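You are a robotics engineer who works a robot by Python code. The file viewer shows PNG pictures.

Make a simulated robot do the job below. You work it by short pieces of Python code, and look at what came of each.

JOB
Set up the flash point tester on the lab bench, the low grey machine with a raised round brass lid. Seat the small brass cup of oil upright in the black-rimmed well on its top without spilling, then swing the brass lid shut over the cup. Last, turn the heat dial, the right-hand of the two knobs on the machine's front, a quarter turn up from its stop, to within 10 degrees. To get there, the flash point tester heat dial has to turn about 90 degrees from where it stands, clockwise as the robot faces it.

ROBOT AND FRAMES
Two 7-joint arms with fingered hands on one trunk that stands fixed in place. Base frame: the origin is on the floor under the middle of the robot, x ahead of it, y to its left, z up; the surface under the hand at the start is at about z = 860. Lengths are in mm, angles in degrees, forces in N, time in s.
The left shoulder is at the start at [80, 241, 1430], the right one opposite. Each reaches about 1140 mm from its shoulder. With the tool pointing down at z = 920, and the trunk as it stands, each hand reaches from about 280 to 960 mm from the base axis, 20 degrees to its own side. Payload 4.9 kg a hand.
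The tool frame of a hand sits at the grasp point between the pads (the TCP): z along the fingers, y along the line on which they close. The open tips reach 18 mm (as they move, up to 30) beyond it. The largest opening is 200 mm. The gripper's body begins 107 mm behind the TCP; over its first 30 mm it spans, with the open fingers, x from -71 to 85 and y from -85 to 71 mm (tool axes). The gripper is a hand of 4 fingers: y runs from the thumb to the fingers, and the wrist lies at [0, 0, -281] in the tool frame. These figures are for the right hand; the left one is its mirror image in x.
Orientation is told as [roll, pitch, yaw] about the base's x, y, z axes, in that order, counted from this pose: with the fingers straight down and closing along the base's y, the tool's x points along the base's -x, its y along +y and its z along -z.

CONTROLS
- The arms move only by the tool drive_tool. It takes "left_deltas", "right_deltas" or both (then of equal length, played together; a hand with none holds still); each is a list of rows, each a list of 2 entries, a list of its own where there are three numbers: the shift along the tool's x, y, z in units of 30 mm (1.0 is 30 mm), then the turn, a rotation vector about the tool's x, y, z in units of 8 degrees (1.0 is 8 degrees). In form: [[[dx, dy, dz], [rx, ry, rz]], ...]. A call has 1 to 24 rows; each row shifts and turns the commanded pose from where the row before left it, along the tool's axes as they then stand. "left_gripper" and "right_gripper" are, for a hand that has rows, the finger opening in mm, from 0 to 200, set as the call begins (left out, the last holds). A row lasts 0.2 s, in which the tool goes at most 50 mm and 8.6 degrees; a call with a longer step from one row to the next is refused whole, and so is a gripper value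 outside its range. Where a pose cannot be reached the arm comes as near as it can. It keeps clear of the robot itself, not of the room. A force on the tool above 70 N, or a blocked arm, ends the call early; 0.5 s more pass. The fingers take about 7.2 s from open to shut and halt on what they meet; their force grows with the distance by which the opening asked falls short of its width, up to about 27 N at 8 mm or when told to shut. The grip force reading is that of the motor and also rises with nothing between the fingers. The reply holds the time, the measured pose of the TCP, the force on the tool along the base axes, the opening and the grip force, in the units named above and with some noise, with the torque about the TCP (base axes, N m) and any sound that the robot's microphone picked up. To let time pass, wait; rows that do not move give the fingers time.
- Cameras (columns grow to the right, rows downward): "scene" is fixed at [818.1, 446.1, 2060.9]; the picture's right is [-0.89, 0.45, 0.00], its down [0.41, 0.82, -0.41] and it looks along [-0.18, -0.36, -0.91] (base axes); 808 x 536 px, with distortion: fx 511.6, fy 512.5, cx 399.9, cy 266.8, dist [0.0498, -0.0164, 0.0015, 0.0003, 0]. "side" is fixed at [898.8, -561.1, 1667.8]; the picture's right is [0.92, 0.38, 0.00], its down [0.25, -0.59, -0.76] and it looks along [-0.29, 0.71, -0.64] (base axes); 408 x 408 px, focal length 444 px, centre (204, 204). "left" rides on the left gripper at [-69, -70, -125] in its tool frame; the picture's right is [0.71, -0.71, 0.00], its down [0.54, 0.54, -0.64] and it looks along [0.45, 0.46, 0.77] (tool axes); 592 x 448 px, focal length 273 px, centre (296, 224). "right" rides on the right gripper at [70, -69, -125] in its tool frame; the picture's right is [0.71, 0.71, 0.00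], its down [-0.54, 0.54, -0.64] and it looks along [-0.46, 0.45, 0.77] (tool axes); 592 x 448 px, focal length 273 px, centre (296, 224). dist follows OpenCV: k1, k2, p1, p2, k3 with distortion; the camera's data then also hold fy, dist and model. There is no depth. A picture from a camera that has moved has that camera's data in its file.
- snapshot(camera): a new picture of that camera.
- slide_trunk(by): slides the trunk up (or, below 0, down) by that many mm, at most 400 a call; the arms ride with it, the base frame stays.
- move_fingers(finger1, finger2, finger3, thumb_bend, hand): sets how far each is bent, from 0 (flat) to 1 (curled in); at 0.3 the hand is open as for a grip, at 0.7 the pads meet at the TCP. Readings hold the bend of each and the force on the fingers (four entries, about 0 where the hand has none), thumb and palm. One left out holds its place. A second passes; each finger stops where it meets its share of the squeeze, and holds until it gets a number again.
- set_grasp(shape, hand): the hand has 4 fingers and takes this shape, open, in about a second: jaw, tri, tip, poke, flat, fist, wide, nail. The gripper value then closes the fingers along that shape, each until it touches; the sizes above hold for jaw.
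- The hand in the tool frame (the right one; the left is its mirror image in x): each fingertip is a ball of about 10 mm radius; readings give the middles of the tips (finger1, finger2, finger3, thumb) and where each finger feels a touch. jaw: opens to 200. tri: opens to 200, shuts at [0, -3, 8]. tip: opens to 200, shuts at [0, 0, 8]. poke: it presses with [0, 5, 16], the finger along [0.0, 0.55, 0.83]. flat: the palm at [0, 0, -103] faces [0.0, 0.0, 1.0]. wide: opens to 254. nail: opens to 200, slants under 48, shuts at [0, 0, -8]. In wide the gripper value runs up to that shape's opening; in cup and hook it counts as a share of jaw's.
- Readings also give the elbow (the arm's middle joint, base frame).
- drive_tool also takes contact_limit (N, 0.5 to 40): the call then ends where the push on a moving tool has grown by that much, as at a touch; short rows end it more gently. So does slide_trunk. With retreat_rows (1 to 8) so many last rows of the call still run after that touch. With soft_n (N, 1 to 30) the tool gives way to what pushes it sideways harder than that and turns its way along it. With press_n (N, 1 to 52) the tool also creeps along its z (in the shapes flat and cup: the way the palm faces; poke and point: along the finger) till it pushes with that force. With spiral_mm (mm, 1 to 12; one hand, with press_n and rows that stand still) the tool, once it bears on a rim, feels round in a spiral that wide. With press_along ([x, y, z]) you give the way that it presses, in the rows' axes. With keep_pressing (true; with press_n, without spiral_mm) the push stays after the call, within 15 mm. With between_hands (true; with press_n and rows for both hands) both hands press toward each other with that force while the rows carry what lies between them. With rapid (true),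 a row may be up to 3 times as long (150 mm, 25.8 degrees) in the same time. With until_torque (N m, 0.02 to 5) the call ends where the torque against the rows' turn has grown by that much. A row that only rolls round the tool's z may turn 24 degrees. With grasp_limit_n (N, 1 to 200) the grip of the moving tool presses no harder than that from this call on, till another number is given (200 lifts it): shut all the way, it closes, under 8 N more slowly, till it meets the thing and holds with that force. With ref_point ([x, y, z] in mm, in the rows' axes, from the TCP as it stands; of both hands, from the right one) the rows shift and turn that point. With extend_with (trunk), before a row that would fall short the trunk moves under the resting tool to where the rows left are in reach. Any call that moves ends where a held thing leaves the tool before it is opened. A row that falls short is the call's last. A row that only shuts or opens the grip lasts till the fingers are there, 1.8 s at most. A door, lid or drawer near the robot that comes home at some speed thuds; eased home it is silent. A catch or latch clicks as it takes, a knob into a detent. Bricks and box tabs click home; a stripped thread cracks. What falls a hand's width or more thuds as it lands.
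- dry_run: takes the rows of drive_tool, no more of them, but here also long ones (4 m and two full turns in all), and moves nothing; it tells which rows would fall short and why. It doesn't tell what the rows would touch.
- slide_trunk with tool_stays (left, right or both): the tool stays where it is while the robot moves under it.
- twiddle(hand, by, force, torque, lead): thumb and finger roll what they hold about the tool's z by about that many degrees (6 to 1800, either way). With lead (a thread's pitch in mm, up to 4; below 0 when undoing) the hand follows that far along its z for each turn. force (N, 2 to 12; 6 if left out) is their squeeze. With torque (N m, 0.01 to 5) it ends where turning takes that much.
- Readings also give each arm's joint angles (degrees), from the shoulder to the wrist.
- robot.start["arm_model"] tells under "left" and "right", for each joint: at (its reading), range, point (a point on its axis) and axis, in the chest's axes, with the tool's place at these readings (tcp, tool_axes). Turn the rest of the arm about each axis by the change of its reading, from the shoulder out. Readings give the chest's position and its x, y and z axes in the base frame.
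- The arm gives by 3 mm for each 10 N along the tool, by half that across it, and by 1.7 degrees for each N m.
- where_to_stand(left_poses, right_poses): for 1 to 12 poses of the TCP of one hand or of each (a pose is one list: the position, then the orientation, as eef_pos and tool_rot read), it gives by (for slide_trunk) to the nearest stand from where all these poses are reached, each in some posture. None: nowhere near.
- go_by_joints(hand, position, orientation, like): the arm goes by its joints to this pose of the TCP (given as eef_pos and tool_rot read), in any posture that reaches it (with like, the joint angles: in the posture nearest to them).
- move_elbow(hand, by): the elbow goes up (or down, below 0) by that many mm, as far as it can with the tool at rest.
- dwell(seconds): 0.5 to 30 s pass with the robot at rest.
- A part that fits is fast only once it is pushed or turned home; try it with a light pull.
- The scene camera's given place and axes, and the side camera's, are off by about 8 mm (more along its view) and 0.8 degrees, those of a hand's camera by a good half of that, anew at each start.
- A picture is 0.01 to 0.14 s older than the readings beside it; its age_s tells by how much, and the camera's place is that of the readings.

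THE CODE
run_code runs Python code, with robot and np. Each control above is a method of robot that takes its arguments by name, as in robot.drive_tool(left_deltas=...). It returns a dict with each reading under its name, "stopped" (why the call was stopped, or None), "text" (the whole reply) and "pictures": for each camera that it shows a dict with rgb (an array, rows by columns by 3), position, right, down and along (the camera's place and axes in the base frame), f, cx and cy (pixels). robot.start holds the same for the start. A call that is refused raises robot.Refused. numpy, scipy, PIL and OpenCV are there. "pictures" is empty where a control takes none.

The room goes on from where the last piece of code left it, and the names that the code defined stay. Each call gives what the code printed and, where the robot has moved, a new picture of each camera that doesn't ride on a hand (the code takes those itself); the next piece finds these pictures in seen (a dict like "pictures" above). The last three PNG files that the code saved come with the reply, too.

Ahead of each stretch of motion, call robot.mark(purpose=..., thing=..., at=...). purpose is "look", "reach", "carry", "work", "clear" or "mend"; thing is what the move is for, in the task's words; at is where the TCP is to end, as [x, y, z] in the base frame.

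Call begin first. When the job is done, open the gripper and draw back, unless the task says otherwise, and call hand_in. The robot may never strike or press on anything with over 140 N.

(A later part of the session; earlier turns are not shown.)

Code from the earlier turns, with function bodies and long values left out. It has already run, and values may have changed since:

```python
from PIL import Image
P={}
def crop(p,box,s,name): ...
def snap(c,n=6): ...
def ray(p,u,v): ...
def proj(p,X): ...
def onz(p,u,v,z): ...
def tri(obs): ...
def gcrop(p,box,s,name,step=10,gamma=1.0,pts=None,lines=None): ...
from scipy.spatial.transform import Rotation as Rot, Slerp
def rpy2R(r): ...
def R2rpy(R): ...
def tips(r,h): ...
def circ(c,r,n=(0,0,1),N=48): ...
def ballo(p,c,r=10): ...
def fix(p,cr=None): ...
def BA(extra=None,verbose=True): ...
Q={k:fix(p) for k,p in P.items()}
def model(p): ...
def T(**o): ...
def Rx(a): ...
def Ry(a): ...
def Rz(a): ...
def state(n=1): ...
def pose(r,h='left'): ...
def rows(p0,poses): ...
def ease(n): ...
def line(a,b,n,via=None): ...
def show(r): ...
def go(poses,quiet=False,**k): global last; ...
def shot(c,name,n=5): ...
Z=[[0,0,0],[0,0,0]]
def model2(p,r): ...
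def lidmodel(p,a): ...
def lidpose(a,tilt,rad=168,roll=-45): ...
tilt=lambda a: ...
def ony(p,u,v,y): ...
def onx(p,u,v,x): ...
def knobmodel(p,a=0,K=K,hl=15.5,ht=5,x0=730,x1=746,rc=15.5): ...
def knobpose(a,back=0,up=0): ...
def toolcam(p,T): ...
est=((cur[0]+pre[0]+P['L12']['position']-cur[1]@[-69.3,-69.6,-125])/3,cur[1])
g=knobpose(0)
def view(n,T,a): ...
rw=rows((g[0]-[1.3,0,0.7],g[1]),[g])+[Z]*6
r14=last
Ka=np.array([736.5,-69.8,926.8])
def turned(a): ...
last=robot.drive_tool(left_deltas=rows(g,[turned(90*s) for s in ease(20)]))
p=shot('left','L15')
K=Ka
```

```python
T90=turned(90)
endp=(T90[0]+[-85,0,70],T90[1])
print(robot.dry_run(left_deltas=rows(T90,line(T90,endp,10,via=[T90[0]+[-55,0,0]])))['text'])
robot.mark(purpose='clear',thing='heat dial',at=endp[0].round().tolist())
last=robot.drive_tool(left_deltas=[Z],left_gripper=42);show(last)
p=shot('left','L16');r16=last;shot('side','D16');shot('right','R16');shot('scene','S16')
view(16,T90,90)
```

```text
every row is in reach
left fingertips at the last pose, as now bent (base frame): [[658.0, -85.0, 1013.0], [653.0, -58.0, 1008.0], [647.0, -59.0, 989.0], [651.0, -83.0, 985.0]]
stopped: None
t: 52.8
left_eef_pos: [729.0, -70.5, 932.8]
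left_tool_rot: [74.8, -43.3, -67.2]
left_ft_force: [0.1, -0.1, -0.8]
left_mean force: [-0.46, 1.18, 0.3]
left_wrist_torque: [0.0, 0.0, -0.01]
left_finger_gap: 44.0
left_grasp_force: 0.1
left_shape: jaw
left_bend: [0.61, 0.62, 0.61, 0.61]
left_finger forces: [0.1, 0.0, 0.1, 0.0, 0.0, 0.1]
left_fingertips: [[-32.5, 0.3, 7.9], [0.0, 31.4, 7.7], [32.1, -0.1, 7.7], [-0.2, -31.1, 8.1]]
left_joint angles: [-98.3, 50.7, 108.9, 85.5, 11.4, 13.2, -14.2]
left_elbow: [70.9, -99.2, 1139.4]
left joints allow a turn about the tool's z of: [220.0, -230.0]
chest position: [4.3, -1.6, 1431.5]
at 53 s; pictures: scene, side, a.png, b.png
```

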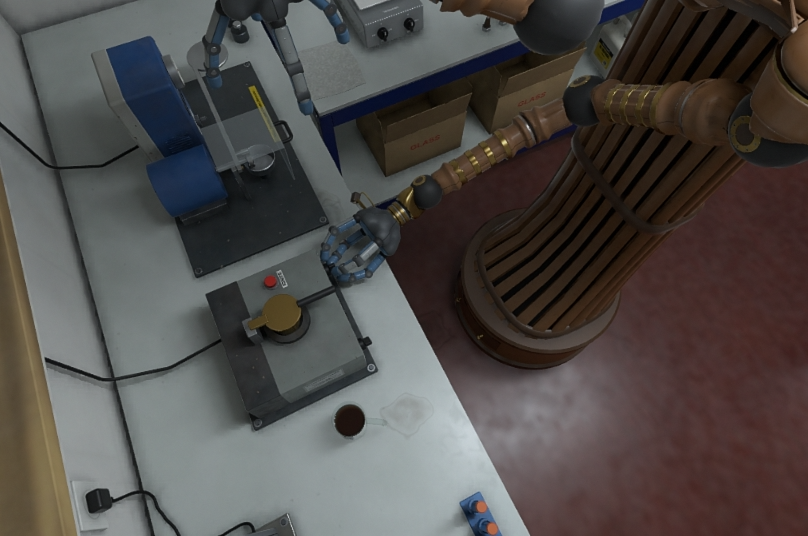

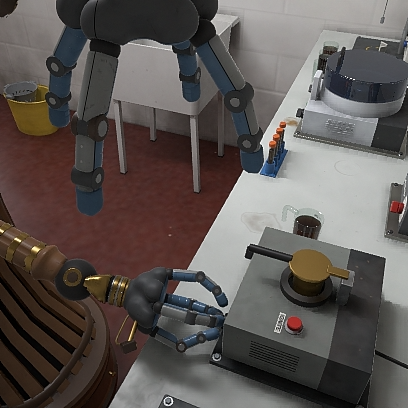

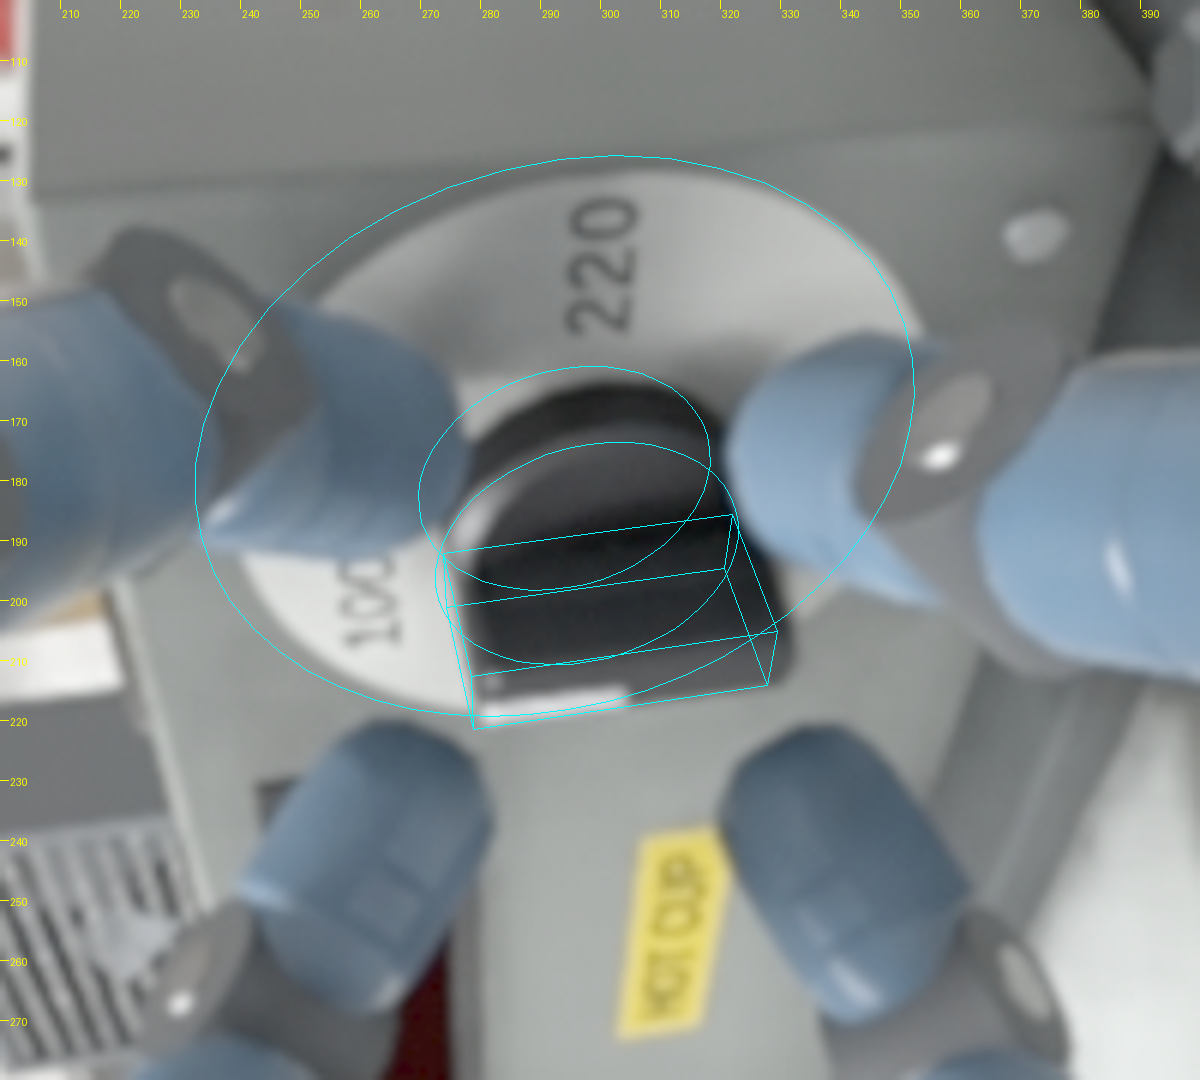

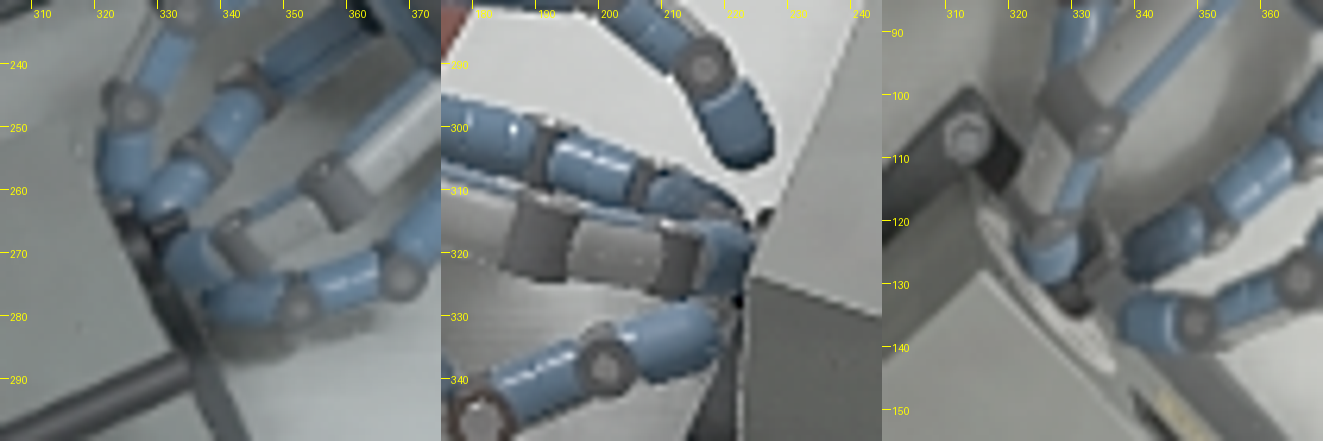

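```python
for dlt in ([-115,20,110],[-100,10,90],[-85,0,70]):
    endp=(T90[0]+dlt,T90[1])
    rw=rows(T90,line(T90,endp,11,via=[T90[0]+[-70,0,0]]))
    d=robot.dry_run(left_deltas=rw)['text'];print(dlt,d)
    if d.startswith('every row'): break
robot.mark(purpose='clear',thing='heat dial',at=endp[0].round().tolist())
last=robot.drive_tool(left_deltas=rw);show(last)
p=shot('left','L17');shot('side','D17');shot('right','R17');shot('scene','S17')
q=toolcam(P['L17'],pose(last))
gcrop(q,(0,0,592,448),2.2,'a.png',step=20,gamma=.7,lines=knobmodel(q,90,K=K,hl=15,ht=4,x0=731.5,x1=748,rc=16)[:1])
Image.fromarray(np.hstack([gcrop(Q[n],(190,230,520,536),2,None,step=50,gamma=.7) for n in ('scene','S17')])).save('b.png')
Image.fromarray(np.hstack([gcrop(Q[n],(190,110,408,408),3,None,step=50,gamma=.8) for n in ('side','D17')])).save('c.png')
for nm,Tt,a,b in [('L13',g,(276.7,215.3),(300.7,212.7)),('L16',T90,(280.3,219),(304.3,216))]:
    qq=toolcam(P[nm],Tt);v=onx(qq,*a,731.5)-onx(qq,*b,731.5);print(nm,np.degrees(np.arctan2(v[2],v[1])))
```

```text
[-115, 20, 110] every row is in reach
left fingertips at the last pose, as now bent (base frame): [[632.0, -71.0, 1060.0], [622.0, -27.0, 1060.0], [613.0, -28.0, 1016.0], [622.0, -71.0, 1016.0]]
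stopped: None
t: 60.5
left_eef_pos: [615.1, -49.8, 1038.7]
left_tool_rot: [73.5, -42.7, -66.4]
left_ft_force: [0.8, 0.6, -0.6]
left_wrist_torque: [-0.04, -0.02, -0.02]
left_finger_gap: 43.5
left_grasp_force: 0.1
left_shape: jaw
left_bend: [0.61, 0.62, 0.62, 0.61]
left_finger forces: [0.0, 0.0, 0.1, 0.0, 0.0, 0.1]
left_fingertips: [[-31.9, 0.2, 8.2], [0.0, 31.4, 7.7], [31.1, -0.5, 8.4], [-0.2, -31.1, 8.1]]
left_joint angles: [-83.4, -0.3, 30.3, 112.2, 111.2, 72.5, -73.8]
left_elbow: [103.8, 208.3, 985.0]
left joints allow a turn about the tool's z of: [90.0, -240.0]
chest position: [6.1, 0.0, 1430.1]
L13 3.3665911363569143
L16 92.1390925766186
at 60 s; pictures: scene, side, a.png, b.png, c.png
```

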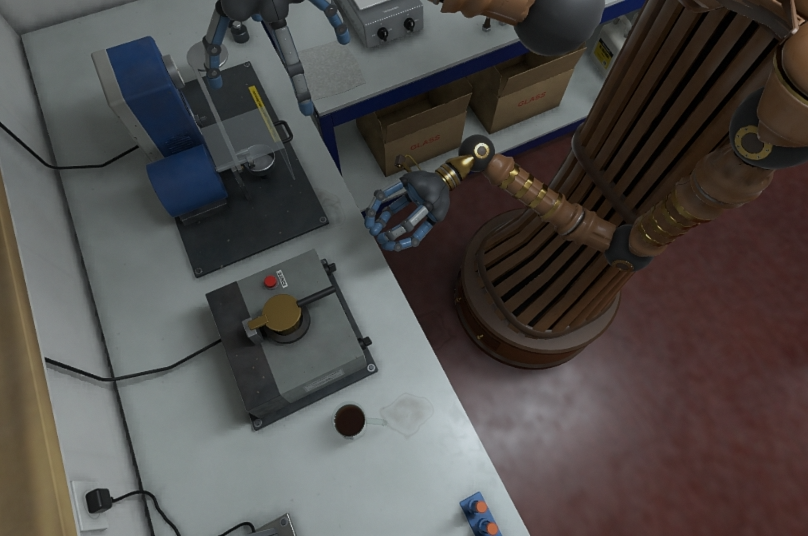

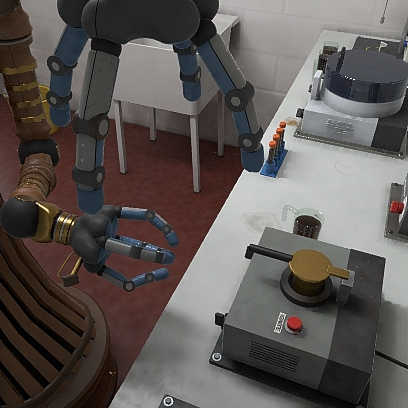

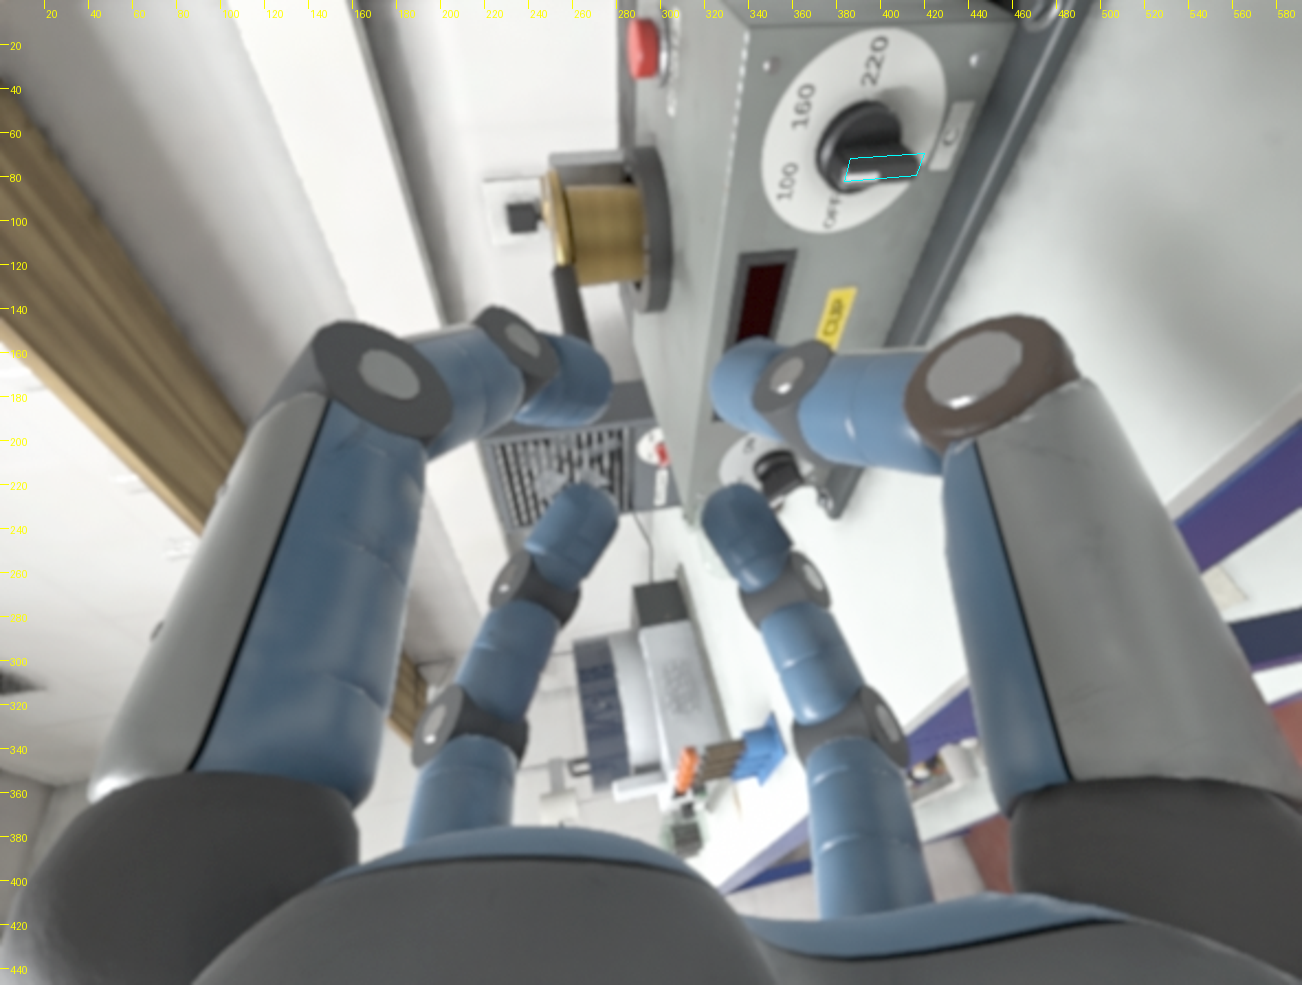

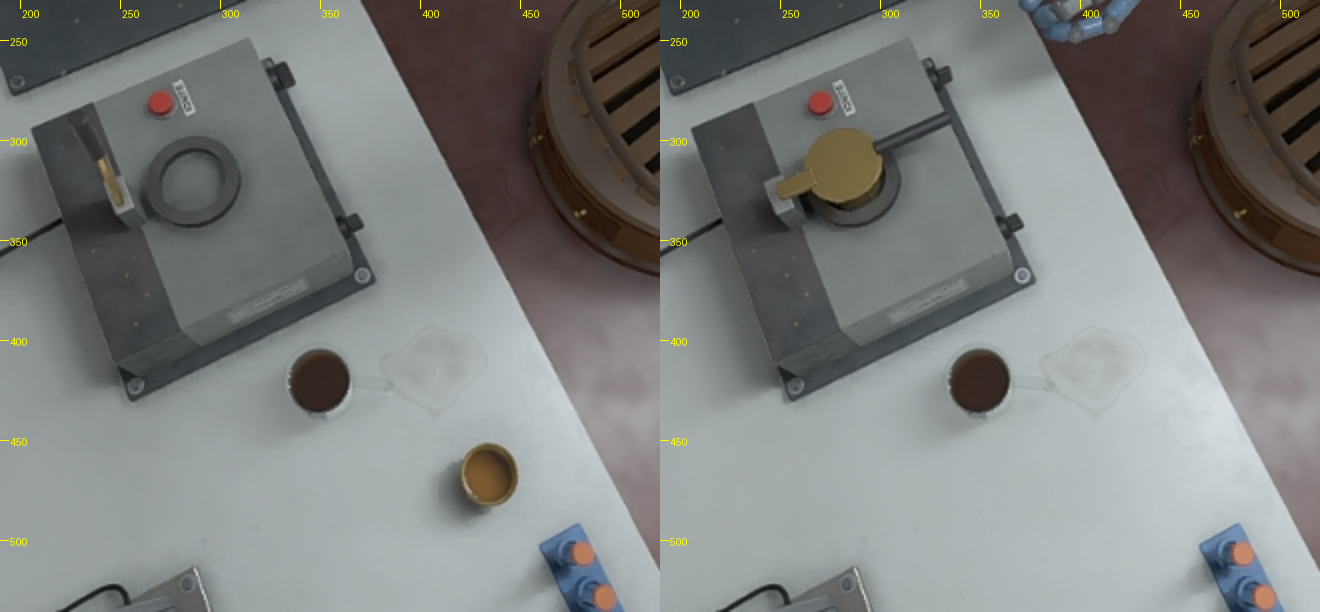

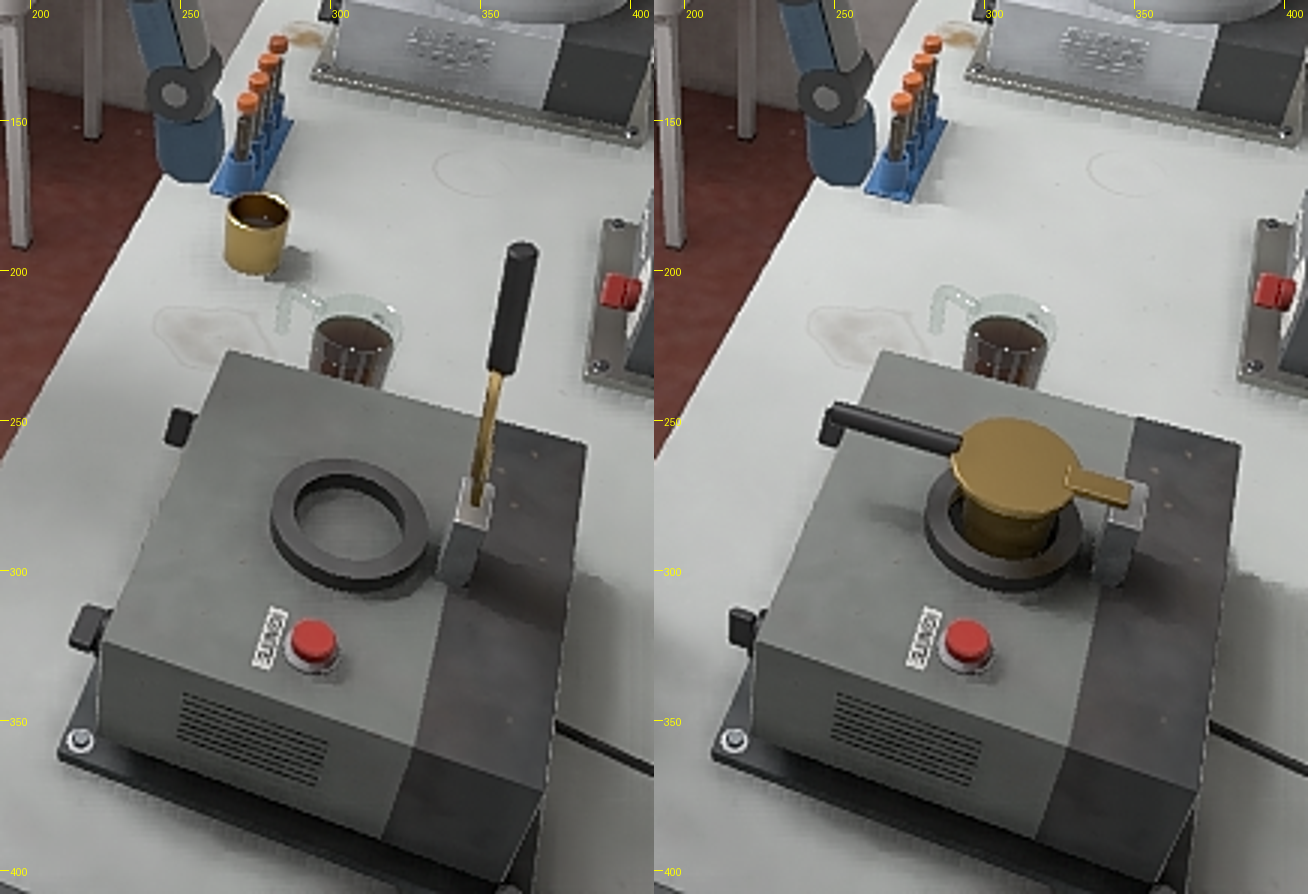

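Request:
hand_in()

```text
Handed in.
```

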